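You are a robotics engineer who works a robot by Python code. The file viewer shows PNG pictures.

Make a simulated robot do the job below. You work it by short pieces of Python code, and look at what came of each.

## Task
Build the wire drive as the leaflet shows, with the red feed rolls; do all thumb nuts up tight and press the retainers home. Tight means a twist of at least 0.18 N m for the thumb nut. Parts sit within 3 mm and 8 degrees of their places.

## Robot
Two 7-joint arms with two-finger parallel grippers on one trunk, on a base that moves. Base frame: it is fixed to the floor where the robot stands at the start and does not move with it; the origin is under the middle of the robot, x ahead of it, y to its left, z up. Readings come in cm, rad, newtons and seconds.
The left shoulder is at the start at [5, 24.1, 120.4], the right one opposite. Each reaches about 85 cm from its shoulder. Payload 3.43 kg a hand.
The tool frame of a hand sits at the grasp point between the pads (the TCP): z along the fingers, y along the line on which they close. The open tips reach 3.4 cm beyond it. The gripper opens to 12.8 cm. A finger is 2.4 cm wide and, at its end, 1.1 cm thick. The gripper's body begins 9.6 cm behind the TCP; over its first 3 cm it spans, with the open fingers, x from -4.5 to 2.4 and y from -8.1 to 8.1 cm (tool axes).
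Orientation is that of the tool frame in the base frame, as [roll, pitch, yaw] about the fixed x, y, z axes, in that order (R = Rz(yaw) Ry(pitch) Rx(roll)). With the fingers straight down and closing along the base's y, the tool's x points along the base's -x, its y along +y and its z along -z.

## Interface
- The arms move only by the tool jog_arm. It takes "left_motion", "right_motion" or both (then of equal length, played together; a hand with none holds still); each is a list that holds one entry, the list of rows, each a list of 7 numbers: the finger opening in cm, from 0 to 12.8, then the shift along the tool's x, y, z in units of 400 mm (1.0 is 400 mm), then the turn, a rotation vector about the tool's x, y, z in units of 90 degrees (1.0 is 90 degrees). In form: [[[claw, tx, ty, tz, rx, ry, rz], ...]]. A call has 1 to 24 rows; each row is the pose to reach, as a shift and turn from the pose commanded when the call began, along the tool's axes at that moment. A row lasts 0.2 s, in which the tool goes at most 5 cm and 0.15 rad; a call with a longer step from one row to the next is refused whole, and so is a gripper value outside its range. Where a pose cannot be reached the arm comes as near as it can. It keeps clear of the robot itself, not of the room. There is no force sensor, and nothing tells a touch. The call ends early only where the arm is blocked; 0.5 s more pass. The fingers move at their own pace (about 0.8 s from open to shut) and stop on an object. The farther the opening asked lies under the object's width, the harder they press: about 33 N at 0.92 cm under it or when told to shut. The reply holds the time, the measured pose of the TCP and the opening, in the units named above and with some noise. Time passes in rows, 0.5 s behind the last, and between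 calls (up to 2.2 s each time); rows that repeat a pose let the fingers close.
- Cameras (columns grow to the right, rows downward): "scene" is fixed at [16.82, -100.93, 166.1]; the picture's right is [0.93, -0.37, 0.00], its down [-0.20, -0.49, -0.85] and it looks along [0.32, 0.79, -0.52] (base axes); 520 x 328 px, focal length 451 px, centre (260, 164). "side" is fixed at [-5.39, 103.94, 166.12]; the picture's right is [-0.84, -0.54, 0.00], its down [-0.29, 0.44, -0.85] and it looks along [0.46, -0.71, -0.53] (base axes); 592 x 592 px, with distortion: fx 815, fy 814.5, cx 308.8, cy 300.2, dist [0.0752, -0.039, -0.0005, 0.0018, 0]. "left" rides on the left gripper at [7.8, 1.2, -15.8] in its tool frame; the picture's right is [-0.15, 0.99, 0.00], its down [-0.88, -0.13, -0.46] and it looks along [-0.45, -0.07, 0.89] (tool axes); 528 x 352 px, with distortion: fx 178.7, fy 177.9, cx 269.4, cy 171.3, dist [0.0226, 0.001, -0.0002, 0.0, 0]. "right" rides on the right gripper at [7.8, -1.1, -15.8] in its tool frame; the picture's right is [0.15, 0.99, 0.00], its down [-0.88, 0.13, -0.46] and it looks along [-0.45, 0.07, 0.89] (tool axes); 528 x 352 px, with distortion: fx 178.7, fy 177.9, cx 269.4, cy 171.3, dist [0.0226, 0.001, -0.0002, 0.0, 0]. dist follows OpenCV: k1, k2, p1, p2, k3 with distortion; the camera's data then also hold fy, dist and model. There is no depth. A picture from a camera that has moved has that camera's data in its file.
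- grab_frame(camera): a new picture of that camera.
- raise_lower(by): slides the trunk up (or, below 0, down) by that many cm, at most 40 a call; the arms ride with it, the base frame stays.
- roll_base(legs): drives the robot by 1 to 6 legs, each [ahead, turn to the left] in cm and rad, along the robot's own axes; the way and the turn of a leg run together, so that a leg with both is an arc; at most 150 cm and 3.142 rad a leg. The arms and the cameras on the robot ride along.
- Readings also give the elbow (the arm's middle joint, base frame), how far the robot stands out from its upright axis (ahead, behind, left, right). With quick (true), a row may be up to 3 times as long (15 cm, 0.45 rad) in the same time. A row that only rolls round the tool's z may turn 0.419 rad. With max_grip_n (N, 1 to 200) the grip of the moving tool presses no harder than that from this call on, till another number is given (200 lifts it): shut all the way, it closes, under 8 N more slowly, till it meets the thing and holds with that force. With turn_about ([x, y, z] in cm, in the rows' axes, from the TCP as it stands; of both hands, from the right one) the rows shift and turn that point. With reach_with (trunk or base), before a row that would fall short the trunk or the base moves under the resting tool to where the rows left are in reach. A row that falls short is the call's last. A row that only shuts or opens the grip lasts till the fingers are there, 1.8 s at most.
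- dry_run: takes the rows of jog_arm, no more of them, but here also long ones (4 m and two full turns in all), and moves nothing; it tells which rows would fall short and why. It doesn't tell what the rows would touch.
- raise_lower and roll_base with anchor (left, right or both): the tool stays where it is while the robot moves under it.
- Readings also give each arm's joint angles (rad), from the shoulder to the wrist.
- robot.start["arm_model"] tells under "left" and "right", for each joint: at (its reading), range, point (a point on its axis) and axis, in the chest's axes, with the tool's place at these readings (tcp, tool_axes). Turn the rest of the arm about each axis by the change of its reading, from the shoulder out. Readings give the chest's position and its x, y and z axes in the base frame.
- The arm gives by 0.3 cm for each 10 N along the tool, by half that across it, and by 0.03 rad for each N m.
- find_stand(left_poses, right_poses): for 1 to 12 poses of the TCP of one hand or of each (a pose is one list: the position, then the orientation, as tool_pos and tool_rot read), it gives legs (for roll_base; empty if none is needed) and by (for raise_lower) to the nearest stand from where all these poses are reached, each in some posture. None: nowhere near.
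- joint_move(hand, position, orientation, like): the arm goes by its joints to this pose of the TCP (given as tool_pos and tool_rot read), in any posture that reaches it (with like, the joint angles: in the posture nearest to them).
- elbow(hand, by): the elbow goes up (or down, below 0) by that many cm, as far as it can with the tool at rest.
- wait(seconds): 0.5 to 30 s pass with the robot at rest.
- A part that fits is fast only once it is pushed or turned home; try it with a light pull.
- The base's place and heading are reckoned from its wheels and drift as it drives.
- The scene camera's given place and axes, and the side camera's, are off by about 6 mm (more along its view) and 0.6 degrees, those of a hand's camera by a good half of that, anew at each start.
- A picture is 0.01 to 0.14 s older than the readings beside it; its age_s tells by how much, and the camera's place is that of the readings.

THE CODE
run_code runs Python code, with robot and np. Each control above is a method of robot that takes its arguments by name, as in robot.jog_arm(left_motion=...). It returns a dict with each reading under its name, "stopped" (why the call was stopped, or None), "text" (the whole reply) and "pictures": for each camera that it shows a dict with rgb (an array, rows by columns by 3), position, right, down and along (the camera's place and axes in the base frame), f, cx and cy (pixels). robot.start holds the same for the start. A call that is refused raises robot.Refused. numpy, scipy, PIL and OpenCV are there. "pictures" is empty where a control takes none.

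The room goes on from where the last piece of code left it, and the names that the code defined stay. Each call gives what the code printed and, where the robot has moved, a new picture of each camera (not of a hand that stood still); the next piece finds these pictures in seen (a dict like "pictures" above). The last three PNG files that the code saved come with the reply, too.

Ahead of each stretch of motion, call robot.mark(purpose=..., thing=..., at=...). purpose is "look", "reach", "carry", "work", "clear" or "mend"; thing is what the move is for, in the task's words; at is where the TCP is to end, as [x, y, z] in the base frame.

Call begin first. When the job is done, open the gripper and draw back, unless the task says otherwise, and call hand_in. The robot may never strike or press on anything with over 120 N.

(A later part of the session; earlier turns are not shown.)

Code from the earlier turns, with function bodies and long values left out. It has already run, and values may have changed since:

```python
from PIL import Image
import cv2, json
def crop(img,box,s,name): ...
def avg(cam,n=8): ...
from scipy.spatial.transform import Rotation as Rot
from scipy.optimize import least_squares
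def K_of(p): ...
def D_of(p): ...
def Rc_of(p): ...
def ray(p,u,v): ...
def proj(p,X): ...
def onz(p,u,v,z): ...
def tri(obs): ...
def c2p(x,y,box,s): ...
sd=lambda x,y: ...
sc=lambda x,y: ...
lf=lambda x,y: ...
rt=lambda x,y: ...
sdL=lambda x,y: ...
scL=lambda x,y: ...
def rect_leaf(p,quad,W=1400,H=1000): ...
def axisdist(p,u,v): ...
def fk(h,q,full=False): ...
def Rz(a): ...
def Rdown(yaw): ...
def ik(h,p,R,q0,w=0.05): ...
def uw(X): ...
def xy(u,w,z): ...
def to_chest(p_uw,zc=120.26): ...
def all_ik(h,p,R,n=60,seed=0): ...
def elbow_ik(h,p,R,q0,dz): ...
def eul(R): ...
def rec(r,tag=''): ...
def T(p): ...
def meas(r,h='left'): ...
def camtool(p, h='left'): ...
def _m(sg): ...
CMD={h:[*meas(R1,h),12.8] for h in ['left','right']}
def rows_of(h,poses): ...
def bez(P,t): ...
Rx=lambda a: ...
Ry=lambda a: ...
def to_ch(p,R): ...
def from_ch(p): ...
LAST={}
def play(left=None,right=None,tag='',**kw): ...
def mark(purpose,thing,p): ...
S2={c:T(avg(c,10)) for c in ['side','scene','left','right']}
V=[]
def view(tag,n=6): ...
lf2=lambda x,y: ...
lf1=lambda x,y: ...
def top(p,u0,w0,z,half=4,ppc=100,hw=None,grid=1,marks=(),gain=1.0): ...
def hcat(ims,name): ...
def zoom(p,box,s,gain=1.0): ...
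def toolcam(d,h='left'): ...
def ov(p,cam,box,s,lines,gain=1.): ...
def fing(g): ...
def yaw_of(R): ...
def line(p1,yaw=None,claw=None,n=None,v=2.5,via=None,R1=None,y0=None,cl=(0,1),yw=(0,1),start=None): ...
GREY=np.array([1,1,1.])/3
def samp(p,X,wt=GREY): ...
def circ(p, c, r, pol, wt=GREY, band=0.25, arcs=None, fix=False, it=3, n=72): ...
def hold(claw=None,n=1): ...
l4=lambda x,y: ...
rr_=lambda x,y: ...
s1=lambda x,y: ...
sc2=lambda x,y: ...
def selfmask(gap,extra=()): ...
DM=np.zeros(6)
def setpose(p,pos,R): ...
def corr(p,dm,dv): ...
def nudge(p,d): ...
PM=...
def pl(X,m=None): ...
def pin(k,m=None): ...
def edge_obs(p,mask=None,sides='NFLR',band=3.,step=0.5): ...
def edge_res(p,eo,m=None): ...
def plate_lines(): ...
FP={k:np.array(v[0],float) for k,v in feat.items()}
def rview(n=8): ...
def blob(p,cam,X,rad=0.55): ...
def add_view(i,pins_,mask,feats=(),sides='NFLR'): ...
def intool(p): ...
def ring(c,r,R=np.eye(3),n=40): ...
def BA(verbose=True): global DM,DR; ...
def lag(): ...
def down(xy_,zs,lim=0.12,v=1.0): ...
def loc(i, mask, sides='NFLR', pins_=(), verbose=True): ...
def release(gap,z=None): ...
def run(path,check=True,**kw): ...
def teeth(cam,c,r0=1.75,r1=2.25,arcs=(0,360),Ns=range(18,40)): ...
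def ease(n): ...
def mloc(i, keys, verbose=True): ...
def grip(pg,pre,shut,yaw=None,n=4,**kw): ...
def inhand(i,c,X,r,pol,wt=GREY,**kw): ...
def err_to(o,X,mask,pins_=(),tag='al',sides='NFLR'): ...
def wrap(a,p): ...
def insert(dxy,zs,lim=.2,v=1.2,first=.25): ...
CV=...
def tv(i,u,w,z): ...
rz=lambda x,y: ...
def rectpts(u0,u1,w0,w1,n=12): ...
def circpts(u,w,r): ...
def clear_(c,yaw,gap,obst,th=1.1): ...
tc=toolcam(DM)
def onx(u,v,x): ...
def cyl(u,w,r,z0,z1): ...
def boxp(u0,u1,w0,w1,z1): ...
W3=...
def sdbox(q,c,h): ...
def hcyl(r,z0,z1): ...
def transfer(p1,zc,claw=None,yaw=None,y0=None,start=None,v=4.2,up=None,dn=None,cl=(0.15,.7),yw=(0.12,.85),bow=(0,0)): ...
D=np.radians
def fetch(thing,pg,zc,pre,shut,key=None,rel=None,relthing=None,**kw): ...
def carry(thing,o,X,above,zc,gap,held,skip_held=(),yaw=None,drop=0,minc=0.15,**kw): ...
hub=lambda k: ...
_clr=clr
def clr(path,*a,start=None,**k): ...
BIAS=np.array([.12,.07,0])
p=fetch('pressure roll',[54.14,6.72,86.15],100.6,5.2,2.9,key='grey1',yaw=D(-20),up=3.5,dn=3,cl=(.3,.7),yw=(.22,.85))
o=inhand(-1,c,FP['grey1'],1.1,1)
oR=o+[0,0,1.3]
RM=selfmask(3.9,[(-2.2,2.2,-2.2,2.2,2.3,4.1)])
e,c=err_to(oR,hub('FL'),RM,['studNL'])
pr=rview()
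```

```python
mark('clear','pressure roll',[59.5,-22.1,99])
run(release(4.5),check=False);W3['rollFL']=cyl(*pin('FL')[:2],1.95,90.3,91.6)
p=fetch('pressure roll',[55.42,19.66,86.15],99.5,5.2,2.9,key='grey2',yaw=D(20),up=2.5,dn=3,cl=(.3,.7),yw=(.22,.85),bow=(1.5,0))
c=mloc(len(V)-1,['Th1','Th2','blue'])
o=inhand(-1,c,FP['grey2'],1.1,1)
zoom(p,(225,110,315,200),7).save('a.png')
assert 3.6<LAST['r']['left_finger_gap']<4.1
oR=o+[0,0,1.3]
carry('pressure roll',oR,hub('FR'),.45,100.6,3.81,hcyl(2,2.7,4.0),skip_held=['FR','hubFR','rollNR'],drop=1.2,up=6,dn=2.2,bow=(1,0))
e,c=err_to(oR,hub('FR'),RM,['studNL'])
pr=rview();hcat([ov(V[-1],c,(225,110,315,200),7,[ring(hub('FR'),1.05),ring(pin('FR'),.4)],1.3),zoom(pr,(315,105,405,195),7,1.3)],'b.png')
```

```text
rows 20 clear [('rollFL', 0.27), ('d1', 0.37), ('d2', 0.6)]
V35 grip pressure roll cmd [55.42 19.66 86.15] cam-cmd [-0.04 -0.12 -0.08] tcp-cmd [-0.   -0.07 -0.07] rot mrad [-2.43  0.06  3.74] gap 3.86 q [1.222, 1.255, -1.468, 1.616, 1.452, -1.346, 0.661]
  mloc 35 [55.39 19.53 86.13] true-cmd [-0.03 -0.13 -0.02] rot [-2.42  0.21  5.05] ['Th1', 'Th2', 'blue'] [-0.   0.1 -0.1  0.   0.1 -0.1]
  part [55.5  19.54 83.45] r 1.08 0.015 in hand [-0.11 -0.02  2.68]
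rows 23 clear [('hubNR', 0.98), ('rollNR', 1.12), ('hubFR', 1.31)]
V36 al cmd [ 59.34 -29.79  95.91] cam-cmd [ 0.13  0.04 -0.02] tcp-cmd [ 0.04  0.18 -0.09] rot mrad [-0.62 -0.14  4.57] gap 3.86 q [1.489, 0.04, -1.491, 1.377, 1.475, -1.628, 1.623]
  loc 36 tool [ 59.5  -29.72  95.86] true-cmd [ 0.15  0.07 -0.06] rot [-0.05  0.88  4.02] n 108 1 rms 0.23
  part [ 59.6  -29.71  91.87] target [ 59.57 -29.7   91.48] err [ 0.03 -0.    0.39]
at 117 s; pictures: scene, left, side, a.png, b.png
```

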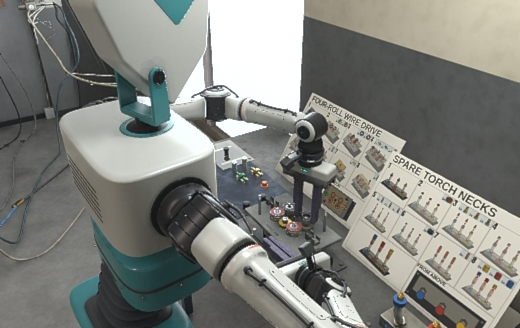

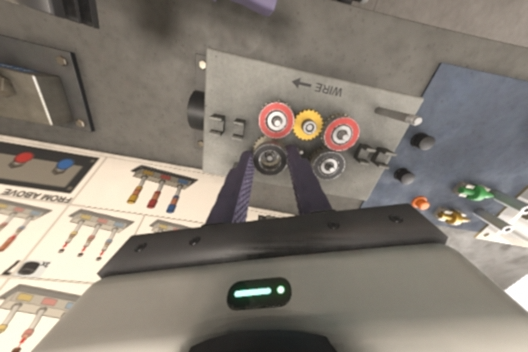

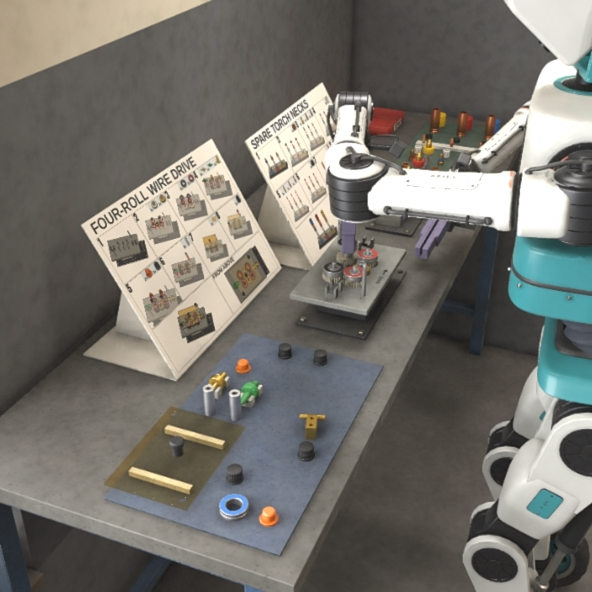

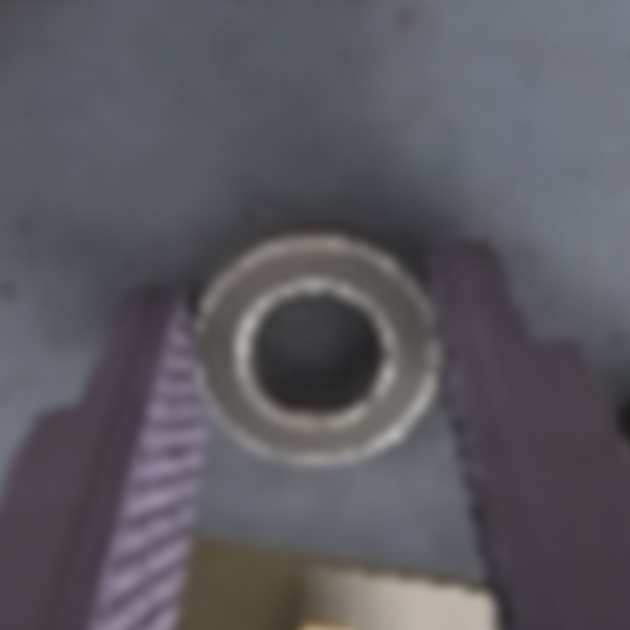

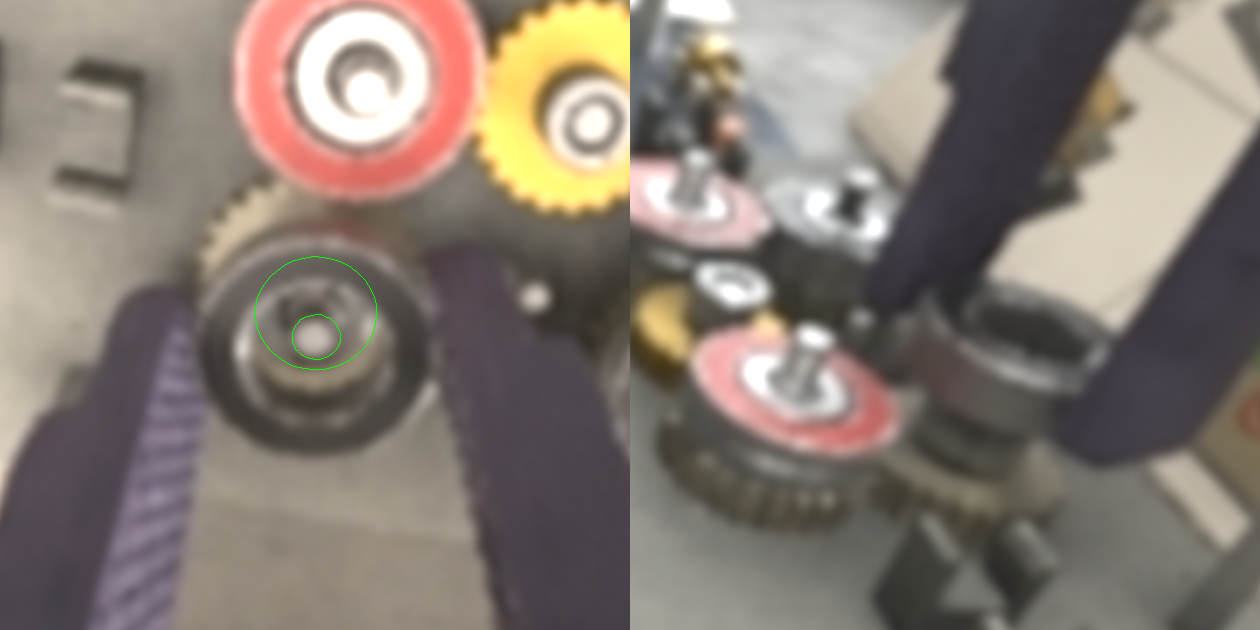

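```python
ok=insert(-.8*e,[95.05,94.1],first=.12,v=.8)
e,c=err_to(oR,hub('FR'),RM,['studNL'])
CV[26]=mloc(26,['Th1','Th2','grey1'],False)
ims=[top(CV[i],65.2,9.2,83.3,5,60,hw=5) for i in (9,11,26,4)]
o_=Image.new('RGB',(1200,1200));[o_.paste(im,(600*(k%2),600*(k//2))) for k,im in enumerate(ims)];o_.save('a.png')
sdv=T(avg('side',10));hcat([zoom(sdv,(198,365,272,415),14)],'b.png')
```

```text
cmd [ 59.32 -29.78  95.05] cam-cmd [-0.   -0.08  0.13] tcp-cmd [-0.13  0.07  0.01] rot [-1.73 -1.39  3.87] gap 3.86
  cmd [ 59.32 -29.78  94.1 ] cam-cmd [ 0.07 -0.01  0.09] tcp-cmd [0.01 0.1  0.07] rot [-1.09 -0.17  3.76] gap 3.86
V37 al cmd [ 59.32 -29.78  94.1 ] cam-cmd [ 0.07 -0.01  0.09] tcp-cmd [0.01 0.1  0.07] rot mrad [-1.09 -0.17  3.76] gap 3.86 q [1.466, 0.042, -1.522, 1.379, 1.459, -1.593, 1.627]
  loc 37 tool [ 59.38 -29.79  94.15] true-cmd [ 0.07 -0.01  0.05] rot [0.34 0.88 3.55] n 106 1 rms 0.28
  part [ 59.49 -29.77  90.17] target [ 59.57 -29.7   91.48] err [-0.08 -0.07 -1.31]
at 118 s; pictures: scene, left, side, a.png, b.png
```

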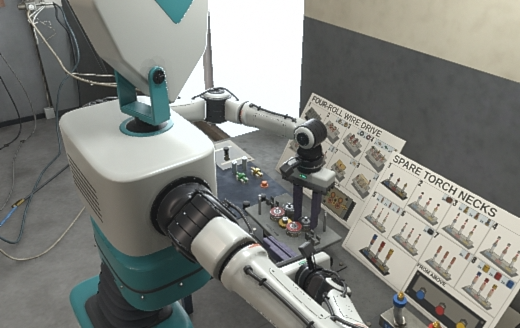

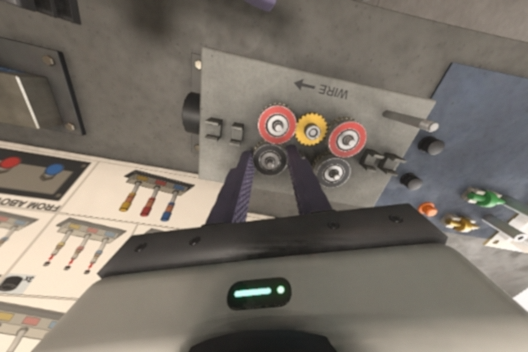

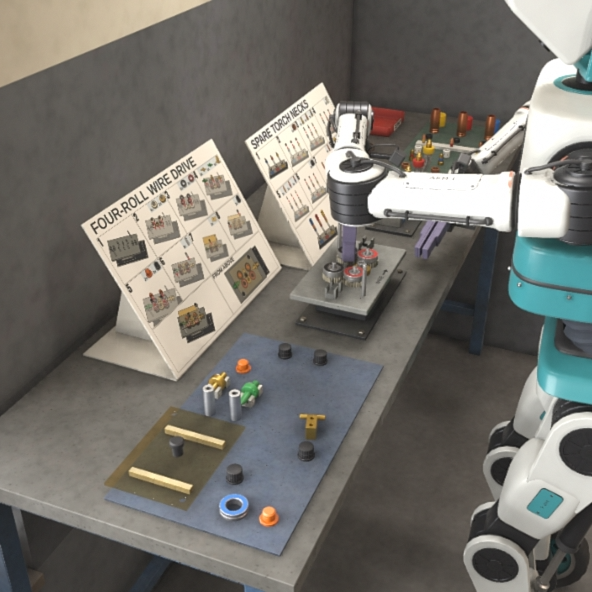

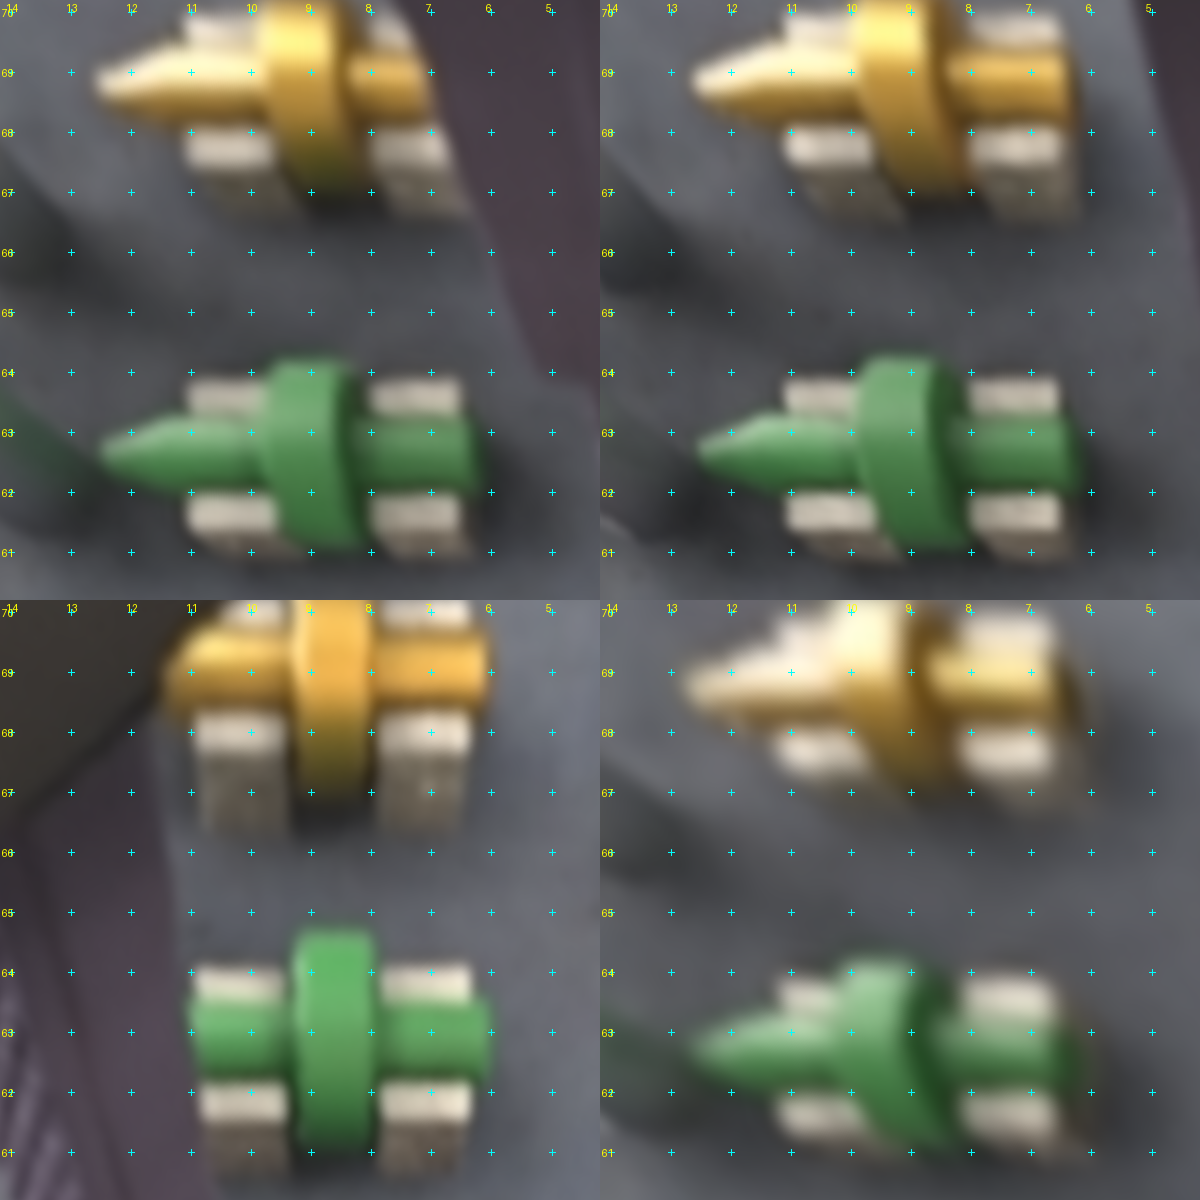

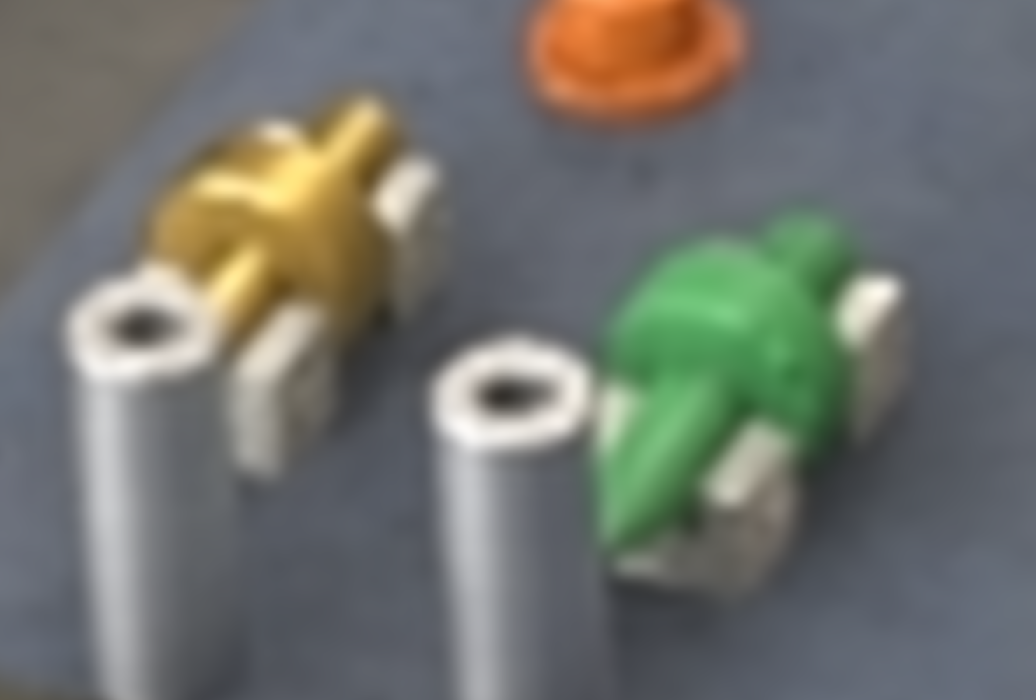

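```python
mark('clear','pressure roll',[59.3,-29.8,99])
run(release(4.5),check=False);W3['rollFR']=cyl(*pin('FR')[:2],1.95,90.3,91.6)
W3['green']=cyl(62.45,8.65,1.3,83,85.1);W3['brass']=cyl(68.4,8.65,1.3,83,85.1)
mark('reach','brass wire guide',[68.4,8.65,86.4])
path=transfer([68.4,8.68,89.6],99.3,claw=4.2,yaw=D(-90),up=2.5,dn=1.5,yw=(.1,.9),cl=(.3,.7),v=4.2);print(len(path),clr(path))
run(path);p=view('preBrass');c=corr(p,DM,np.zeros(6))
hcat([zoom(p,(225,105,315,195),7),top(c,68.4,9.2,83.7,4,78)],'a.png')
```

```text
23 [('rollFR', 0.27), ('d1', 0.29), ('studFR', 0.62)]
V38 preBrass cmd [68.4   8.68 89.6 ] cam-cmd [-0.06 -0.14 -0.1 ] tcp-cmd [-0.09  0.07 -0.12] rot mrad [ 7.25  0.29 -1.6 ] gap 4.18 q [1.414, 0.757, -1.515, 1.218, 1.477, -1.485, -1.168]
at 124 s; pictures: scene, left, side, a.png
```

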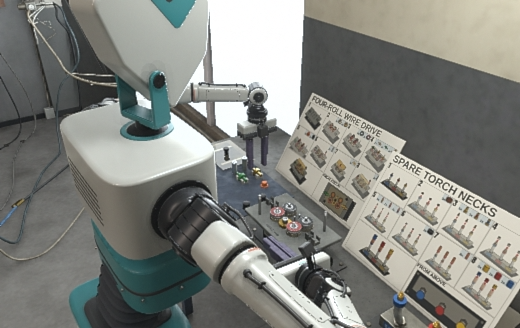

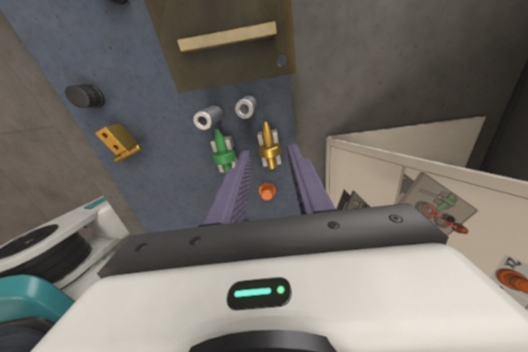

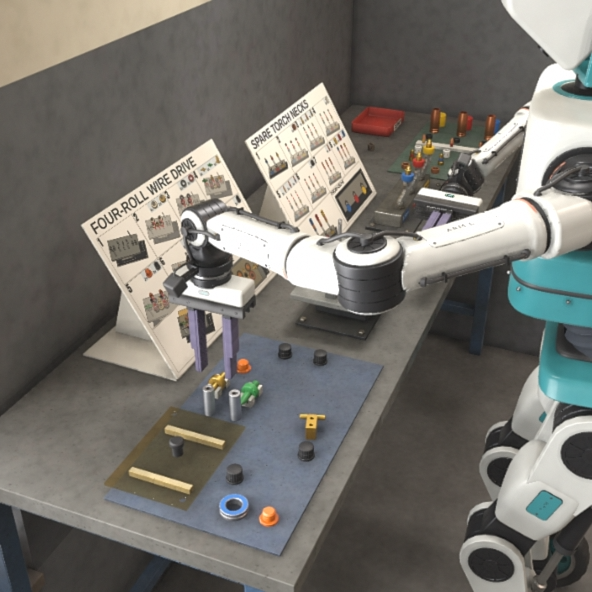

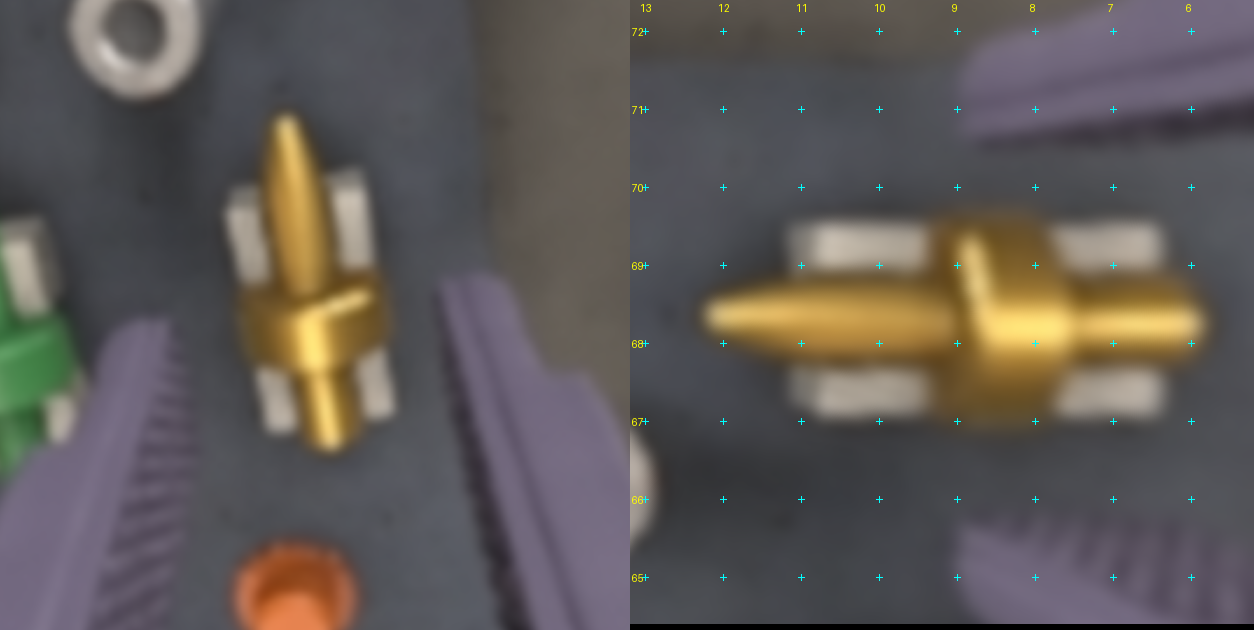

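```python
c0=c;CV[38]=mloc(38,['sp1','sp2','Th1','Th2'])
t38=lambda u,w,z:(CV[38],proj(c0,[u,w,z]))
print('tip',*tri([t38(68.35,12.2,83.7),tv(9,68.8,12.55,83.3),tv(11,68.82,12.6,83.3),tv(4,68.75,12.75,83.3)]))
print('tab',*tri([t38(67.33,10.1,83.7),tv(9,67.7,10.35,83.3),tv(11,67.75,10.4,83.3),tv(26,67.98,10.18,83.3)]))
def guide_lines(C,ax=np.array([0,1.,0]),rc=1.4,rb=.6):
    ax=ax/np.linalg.norm(ax);Rg=Rot.align_vectors([ax],[[0,0,1]])[0].as_matrix();C=np.array(C,float)
    return [ring(C+ax*.57,rc,Rg),ring(C-ax*.57,rc,Rg),ring(C-ax*2.5,rb,Rg),ring(C+ax*2.3,rb,Rg),[C+ax*3.6]]
ims=[]
for i in (38,11,26):
    L=guide_lines([68.4,8.65,83.7])+guide_lines([62.45,8.65,83.7]);q=proj(CV[i],[65.4,9,83.7]);ims.append(ov(V[i],CV[i],(int(q[0])-45,int(q[1])-45,int(q[0])+45,int(q[1])+45),7,L,1.2))
hcat(ims[:2],'a.png');ims[2].save('b.png')
```

```text
mloc 38 [68.36  8.58 89.42] true-cmd [-0.04 -0.1  -0.18] rot [ 7.19 -0.06 -1.99] ['sp1', 'sp2', 'Th1', 'Th2'] [ 0.1 -0.8 -0.1  0.3  0.1 -0.  -0.   0. ]
tip [68.39 12.28 83.89] [array([0.1, 0.1]), array([ 0.1, -0.1]), array([0.1, 0.2]), array([-0.1, -0.1])]
tab [67.38 10.16 83.84] [array([0.1, 0.3]), array([0.1, 0.1]), array([0. , 0.1]), array([ 0.3, -0.2])]
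at 124 s; pictures: a.png, b.png
```

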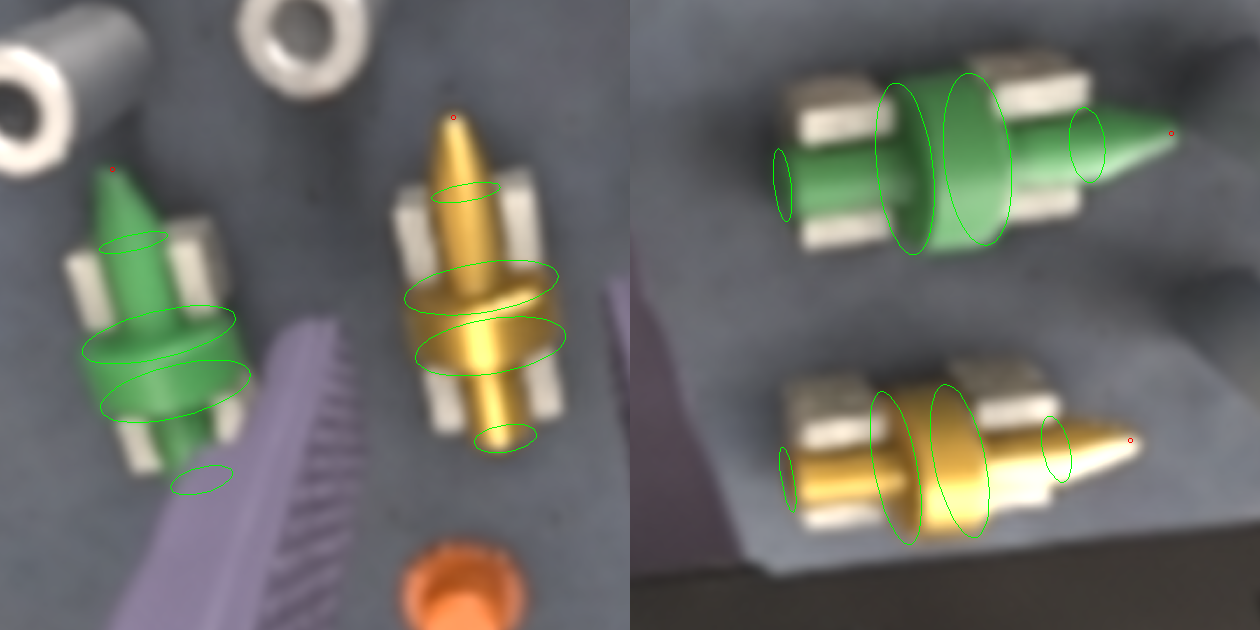

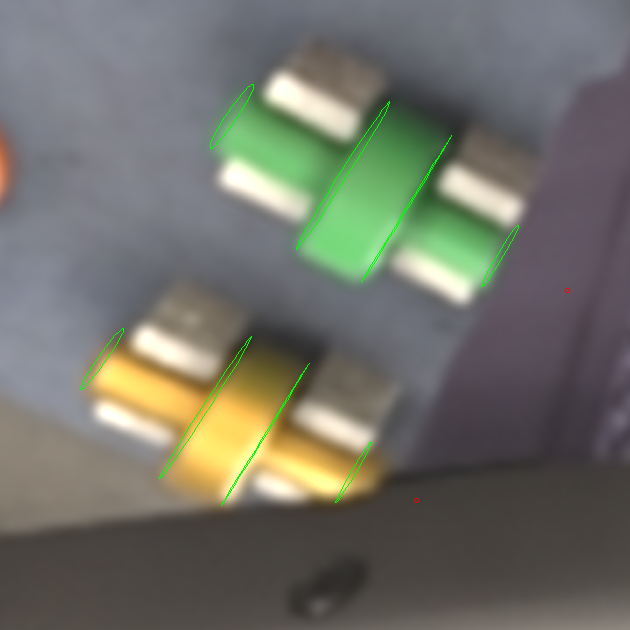

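```python
mark('reach','brass wire guide',[68.4,8.7,86.55])
grip([68.4,8.7,86.55],3.9,1.7);W3.pop('brass');p=view('gripBrass');iB=len(V)-1
c=mloc(iB,['sp1','sp2','Th1','Th2']);oB=c['tR'].T@(np.array([68.37,8.64,83.82])-c['tp']);print(oB);oB[1]=0
assert 2.5<LAST['r']['left_finger_gap']<3.0
def hguide(o):
    def f(q):
        q=q-o;rad=np.hypot(q[:,1],q[:,2]);out=[]
        for r_,x0,x1 in((1.4,-.58,.58),(.6,-2.5,3.6)):
            d=np.c_[rad-r_,np.abs(q[:,0]-(x0+x1)/2)-(x1-x0)/2];out.append(np.linalg.norm(np.maximum(d,0),axis=1)+np.minimum(d.max(1),0))
        return np.minimum(*out)
    return f
seatR=pl([0,-9.22,1.8]);seatL=pl([0,9.22,1.8])
carry('brass wire guide',oB,seatR,2.2,101,2.8,hguide(oB),drop=0,up=4,dn=2.5,bow=(-2.5,0))
BM=selfmask(2.8,[(-2.8,3.9,-.8,.8,2,3.4),(-.8,.8,-1.5,1.5,1.2,4.2)])
e,c=err_to(oB,seatR,BM,['studNL'])
gl=lambda o:guide_lines(o,np.array([1.,0,0]))
hcat([ov(V[iB],tc,(225,105,315,195),7,gl(oB),1.2),ov(V[-1],tc,(225,105,315,195),7,gl(oB),1.2)],'a.png')
pr=rview();ov(pr,pr,(330,130,430,225),9,guide_lines(c['tp']+c['tR']@oB),1.4).save('b.png')
```

```text
V39 gripBrass cmd [68.4   8.7  86.55] cam-cmd [ 0.15  0.01 -0.06] tcp-cmd [0.11 0.1  0.1 ] rot mrad [ 6.39  1.92 -0.38] gap 2.68 q [1.361, 0.742, -1.52, 1.187, 1.457, -1.431, -1.182]
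  mloc 39 [68.42  8.62 86.45] true-cmd [ 0.02 -0.08 -0.1 ] rot [ 6.35  1.61 -0.46] ['sp1', 'sp2', 'Th1', 'Th2'] [ 0.1 -0.6 -0.2  0.8  0.   0.  -0.   0. ]
[-0.   -0.04  2.63]
rows 21 clear [('clipR', 0.34), ('rollFR', 1.15), ('rollNR', 1.18)]
V40 al cmd [ 57.43 -35.19  95.77] cam-cmd [ 0.   -0.14  0.01] tcp-cmd [-0.09  0.01  0.11] rot mrad [0.27 0.6  1.9 ] gap 2.68 q [1.532, -0.113, -1.531, 1.285, 1.524, -1.6, -0.234]
  loc 40 tool [ 57.56 -35.25  95.77] true-cmd [ 0.13 -0.06  0.01] rot [0.97 0.4  2.38] n 65 0 rms 0.18
  part [ 57.56 -35.25  93.14] target [ 57.55 -35.12  90.93] err [ 0.01 -0.13  2.21]
at 130 s; pictures: scene, left, side, a.png, b.png
```

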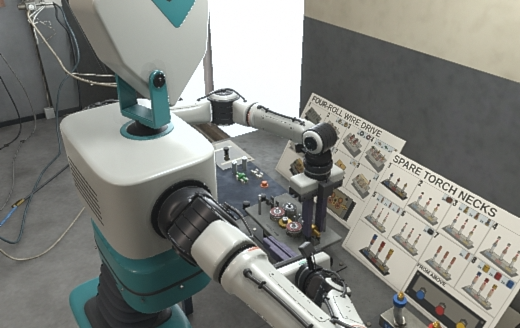

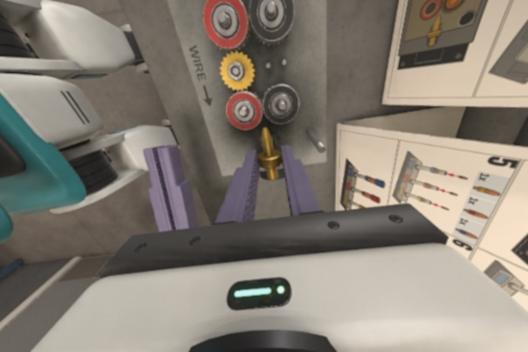

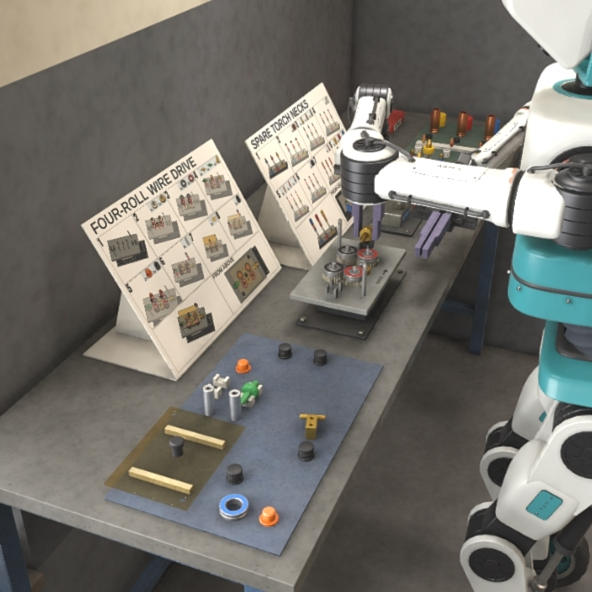

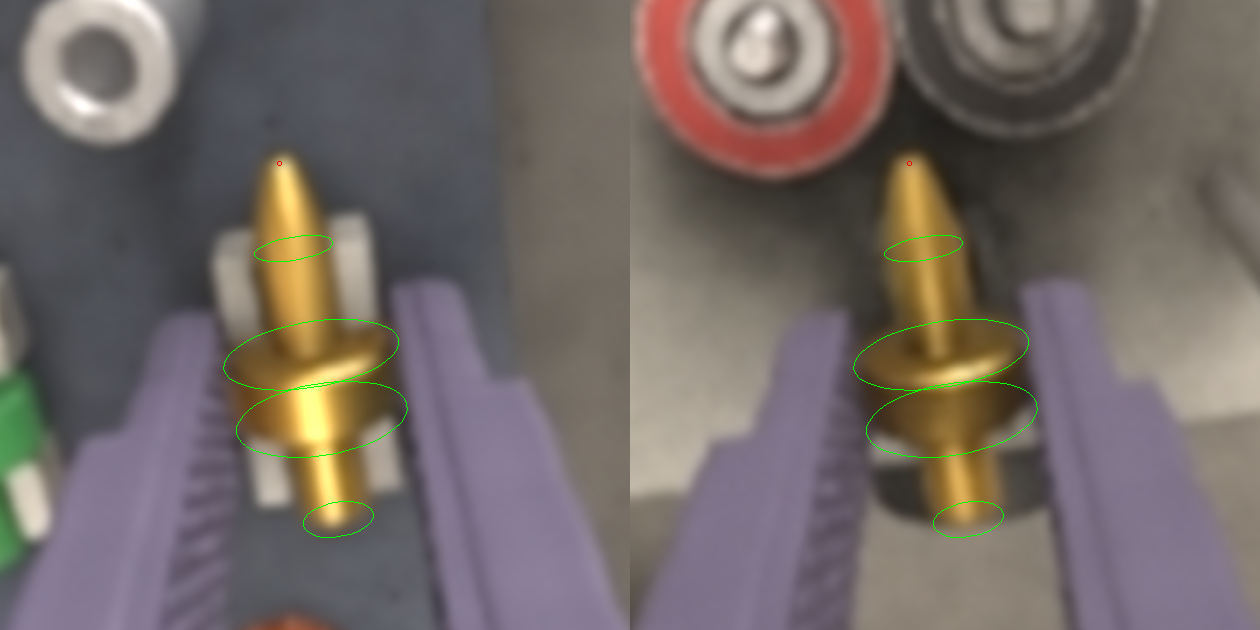

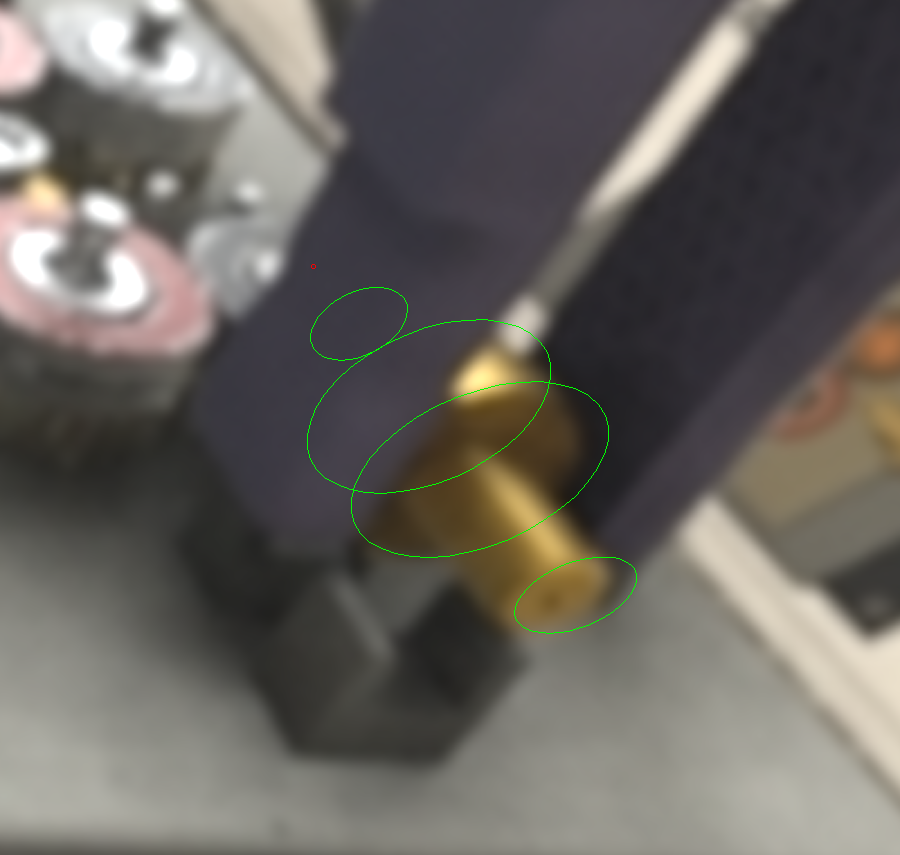

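```python
def clip_lines():
    L=[]
    for s in(1,-1):
        for a,b in((7.43,8.55),(9.88,11.2)):
            for t in(-1,1): L.append(pl([[t*.89,s*a,2.24],[t*.89,s*b,2.24]]))
    return L
def fbox(c,g):
    L=[]
    for s in(-1,1):
        for y in(g/2,g/2+.95):
            L.append(np.array([[1.2,s*y,-.8],[1.2,s*y,3.4],[-1.2,s*y,3.4],[-1.2,s*y,-.8]])@c['tR'].T+c['tp'])
    return L
ov(pr,pr,(320,120,440,225),9,fbox(c,2.68)+clip_lines()+plate_lines(),1.6).save('a.png')
ov(V[-1],c,(180,0,360,200),6,plate_lines()+[ring(np.r_[pin(k)[:2],91.58],1.95) for k in('NL','NR','FL','FR')],1.2).save('b.png')
print(T(robot.grab_frame(camera='right')['pictures']['right'])['position'],S2['right']['position'])
```

```text
[ 43.03 -49.15 104.19] [ 43.09 -49.03 104.24]
at 130 s; pictures: a.png, b.png
```

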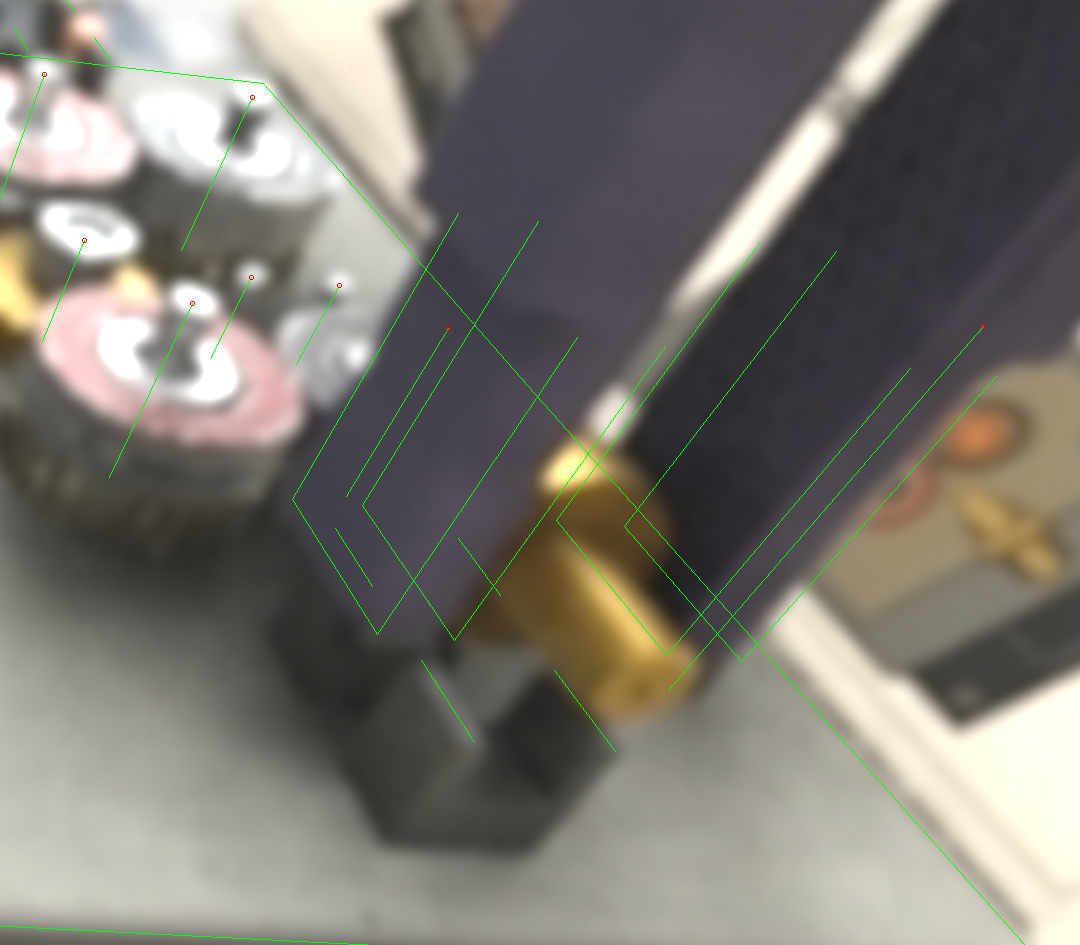

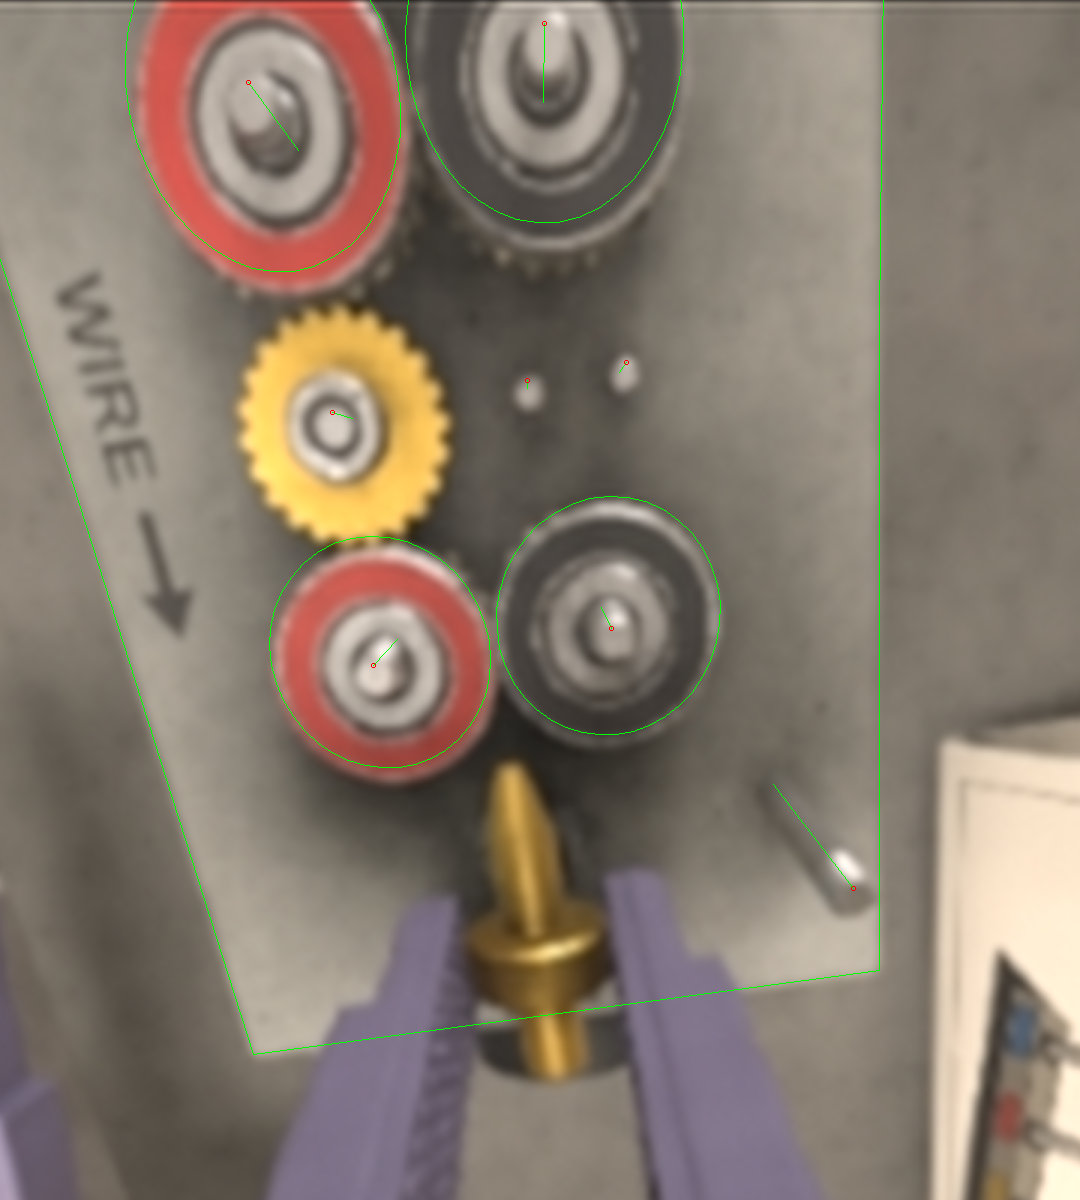

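```python
def patch(c,X,hu,hw,res=.04,wt=GREY):
    U,W=np.meshgrid(np.arange(-hu,hu+1e-6,res),np.arange(-hw,hw+1e-6,res),indexing='ij')
    return samp(c,np.stack([U+X[0],W+X[1],0*U+X[2]],-1),wt).astype(np.float32)
def match(c,X,tm,hu,hw,sr=.48,res=.04,wt=GREY):
    hp=lambda a:cv2.GaussianBlur(a,(0,0),1.5)-cv2.GaussianBlur(a,(0,0),12)
    im=patch(c,X,hu+sr,hw+sr,res,wt);n=int(round(sr/res));cc=cv2.matchTemplate(hp(im),hp(tm)[n:-n,n:-n],cv2.TM_CCOEFF_NORMED);i,j=np.unravel_index(cc.argmax(),cc.shape)
    if not(0<i<cc.shape[0]-1 and 0<j<cc.shape[1]-1): return None,0
    sp=lambda a,b,d:.5*(a-d)/(a-2*b+d)
    return np.array(X)+[(i+sp(*cc[i-1:i+2,j])-n)*res,(j+sp(*cc[i,j-1:j+2])-n)*res,0],cc.max()
cref=loc(8,selfmask(3.4),pins_=['NL','NR','FR','mid','d1'],verbose=False)
top(cref,51.5,-26,PM['z'],1.5,100,hw=4).save('a.png')
TM={'arrow':([51.42,-28.0,PM['z']],.6,1.0),'text':([51.42,-24.9,PM['z']],.6,1.6)}
TM={k:(np.array(X),hu,hw,patch(cref,X,hu+.48,hw+.48)) for k,(X,hu,hw) in TM.items()}
def loc(i,mask,sides='NFLR',pins_=(),verbose=True,extra=()):
    dv=np.r_[.08,.1,0,0,0,0]
    for it in range(2):
        c=corr(V[i],DM,dv);eo=edge_obs(c,mask,sides,band=3 if it==0 else 2);po=[(pin(k),blob(V[i],c,pin(k),0.25 if k[0]=='d' else 0.42),.4) for k in pins_];po=[x for x in po if x[1] is not None]
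        for k,(X,hu,hw,tm) in TM.items():
            q=proj(c,X+np.array([[a*hu,b*hw,0] for a in(-1,0,1) for b in(-1,0,1)]))
            if (q.min(0)<3).any() or q[:,0].max()>524 or q[:,1].max()>348 or mask[q[:,1].astype(int),q[:,0].astype(int)].any(): continue
            Y,sc_=match(c,X,tm,hu,hw)
            if sc_>.6: po.append((X,proj(c,Y),.2))
        for X,r_,pol,wt in extra:
            Y,_,e_=circ(c,X,r_,pol,wt)
            if e_<.05: po.append((X,proj(c,Y),.4))
        def f(x):
            c=corr(V[i],DM,x);return np.r_[(x-np.r_[.08,.1,0,0,0,0])/np.r_[[.1]*3,[.002]*3],edge_res(c,eo)/1.0,np.ravel([(proj(c,X)-uv)/s for X,uv,s in po])]
        dv=least_squares(f,dv,loss='soft_l1',x_scale='jac').x
    c=corr(V[i],DM,dv);c['dv']=dv
    if verbose: print('  loc',i,'tool',c['tp'],'true-cmd',c['tp']-V[i]['cmd'][0],'rot',Rot.from_matrix(c['tR']@V[i]['cmd'][1].T).as_rotvec()*1000,'n',len(eo),'rms',np.std(edge_res(c,eo)).round(2),'pts',[tuple((proj(c,X)-uv).round(1).tolist()) for X,uv,s in po])
    return c
for i in (27,28,30,31,33,34,36,37): CV[i]=loc(i,RM,pins_=['studNL'])
c=loc(40,BM,pins_=['d1','d2']);print(c['tp']+c['tR']@oB-seatR)
ov(pr,pr,(320,120,440,225),9,fbox(c,2.68)+clip_lines()+guide_lines(c['tp']+c['tR']@oB),1.6).save('b.png')
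```

```text
loc 27 tool [ 55.33 -22.13  95.65] true-cmd [ 0.07  0.08 -0.05] rot [-1.    3.79  1.2 ] n 98 rms 0.38 pts [(0.1, 0.0), (0.1, -0.2), (0.2, -0.1)]
  loc 28 tool [ 55.39 -22.26  93.95] true-cmd [ 0.09 -0.03 -0.  ] rot [0.47 3.22 1.61] n 97 rms 0.43 pts [(-0.0, -0.0), (0.1, -0.2), (0.3, -0.2)]
  loc 30 tool [ 55.65 -29.67  95.46] true-cmd [0.19 0.13 0.  ] rot [2.77 2.42 4.3 ] n 99 rms 0.23 pts [(-0.3, 0.5), (-0.1, 0.1), (0.1, 0.0)]
  loc 31 tool [ 55.52 -29.78  93.88] true-cmd [0.09 0.13 0.18] rot [ 6.31 -0.31  4.94] n 93 rms 0.22 pts [(-0.2, 0.6), (-0.1, 0.1), (0.1, 0.0)]
  loc 33 tool [ 59.59 -22.12  95.81] true-cmd [ 0.12  0.05 -0.03] rot [-0.63  3.25  1.44] n 114 rms 0.17 pts [(-0.1, 0.3), (-0.0, 0.1), (0.1, -0.0)]
  loc 34 tool [ 59.58 -22.08  94.2 ] true-cmd [0.1  0.07 0.15] rot [0.51 2.85 3.78] n 114 rms 0.18 pts [(-0.1, 0.3), (0.0, -0.0), (0.2, -0.0)]
  loc 36 tool [ 59.5  -29.73  95.85] true-cmd [ 0.16  0.05 -0.06] rot [0.11 0.72 4.41] n 108 rms 0.23 pts [(-0.1, 0.1), (-0.1, -0.0), (-0.1, 0.0)]
  loc 37 tool [ 59.39 -29.8   94.15] true-cmd [ 0.07 -0.01  0.05] rot [0.56 0.66 4.  ] n 105 rms 0.28 pts [(-0.1, 0.0), (-0.2, -0.0), (-0.0, 0.0)]
  loc 40 tool [ 57.57 -35.11  95.76] true-cmd [ 0.14  0.08 -0.  ] rot [0.39 0.55 1.95] n 63 rms 0.24 pts [(-0.2, -0.5), (0.1, 0.1), (0.3, 0.1), (0.2, -0.2)]
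[0.02 0.01 2.2 ]
at 130 s; pictures: a.png, b.png
```

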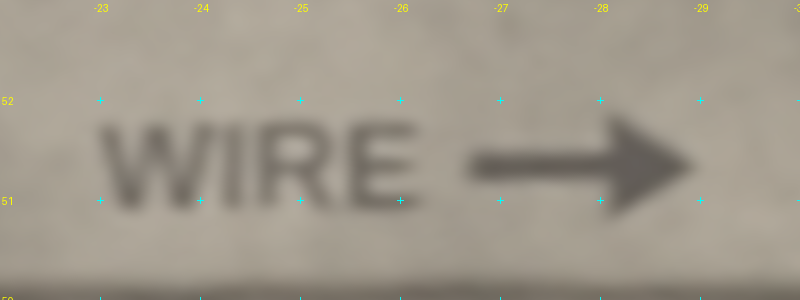

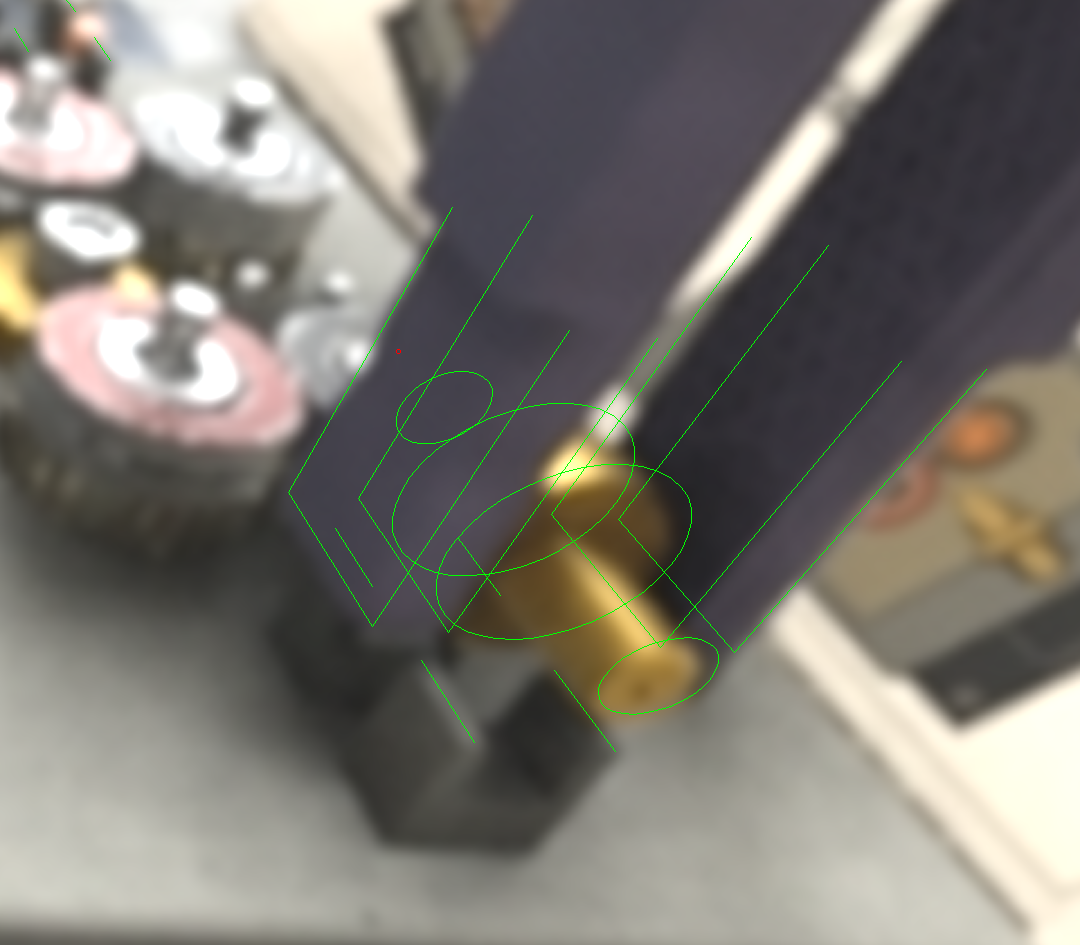

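```python
ok=insert([0.02,-0.02],[94.7],first=.15,v=.8)
if lag()[2]<.2:
    mark('work','brass wire guide',[57.45,-35.2,93.5])
    down(CMD['left'][0][:2],[93.25],v=.6)
e,c=err_to(oB,seatR,BM,['d1','d2'])
pr=rview();hcat([ov(V[-1],tc,(225,105,315,195),7,gl(oB),1.2),zoom(pr,(335,140,425,230),7,1.5)],'a.png')
```

```text
cmd [ 57.45 -35.21  94.7 ] cam-cmd [ 0.05 -0.12  0.1 ] tcp-cmd [-0.    0.07  0.1 ] rot [-0.47  0.86  1.55] gap 2.68
  cmd [ 57.45 -35.21  94.7 ] cam-cmd [ 0.05 -0.12  0.1 ] tcp-cmd [-0.    0.07  0.1 ] rot [-0.47  0.86  1.55] gap 2.68
  cmd [ 57.45 -35.21  93.25] cam-cmd [-0.02 -0.14  0.61] tcp-cmd [0.05 0.2  0.68] rot [-0.42  1.83  0.69] gap 2.68
contact at 93.25
V41 al cmd [ 57.45 -35.21  93.25] cam-cmd [-0.02 -0.14  0.61] tcp-cmd [0.05 0.2  0.68] rot mrad [-0.42  1.83  0.69] gap 2.68 q [1.496, -0.115, -1.553, 1.274, 1.494, -1.574, -0.241]
  loc 41 tool [ 57.6  -35.08  93.79] true-cmd [0.15 0.13 0.54] rot [-0.55  1.54  2.15] n 60 rms 0.32 pts [(-0.5, -0.3), (0.0, -0.1), (0.3, 0.1), (0.2, -0.2)]
  part [ 57.6  -35.09  91.15] target [ 57.55 -35.12  90.93] err [0.05 0.04 0.22]
at 132 s; pictures: scene, left, side, a.png
```

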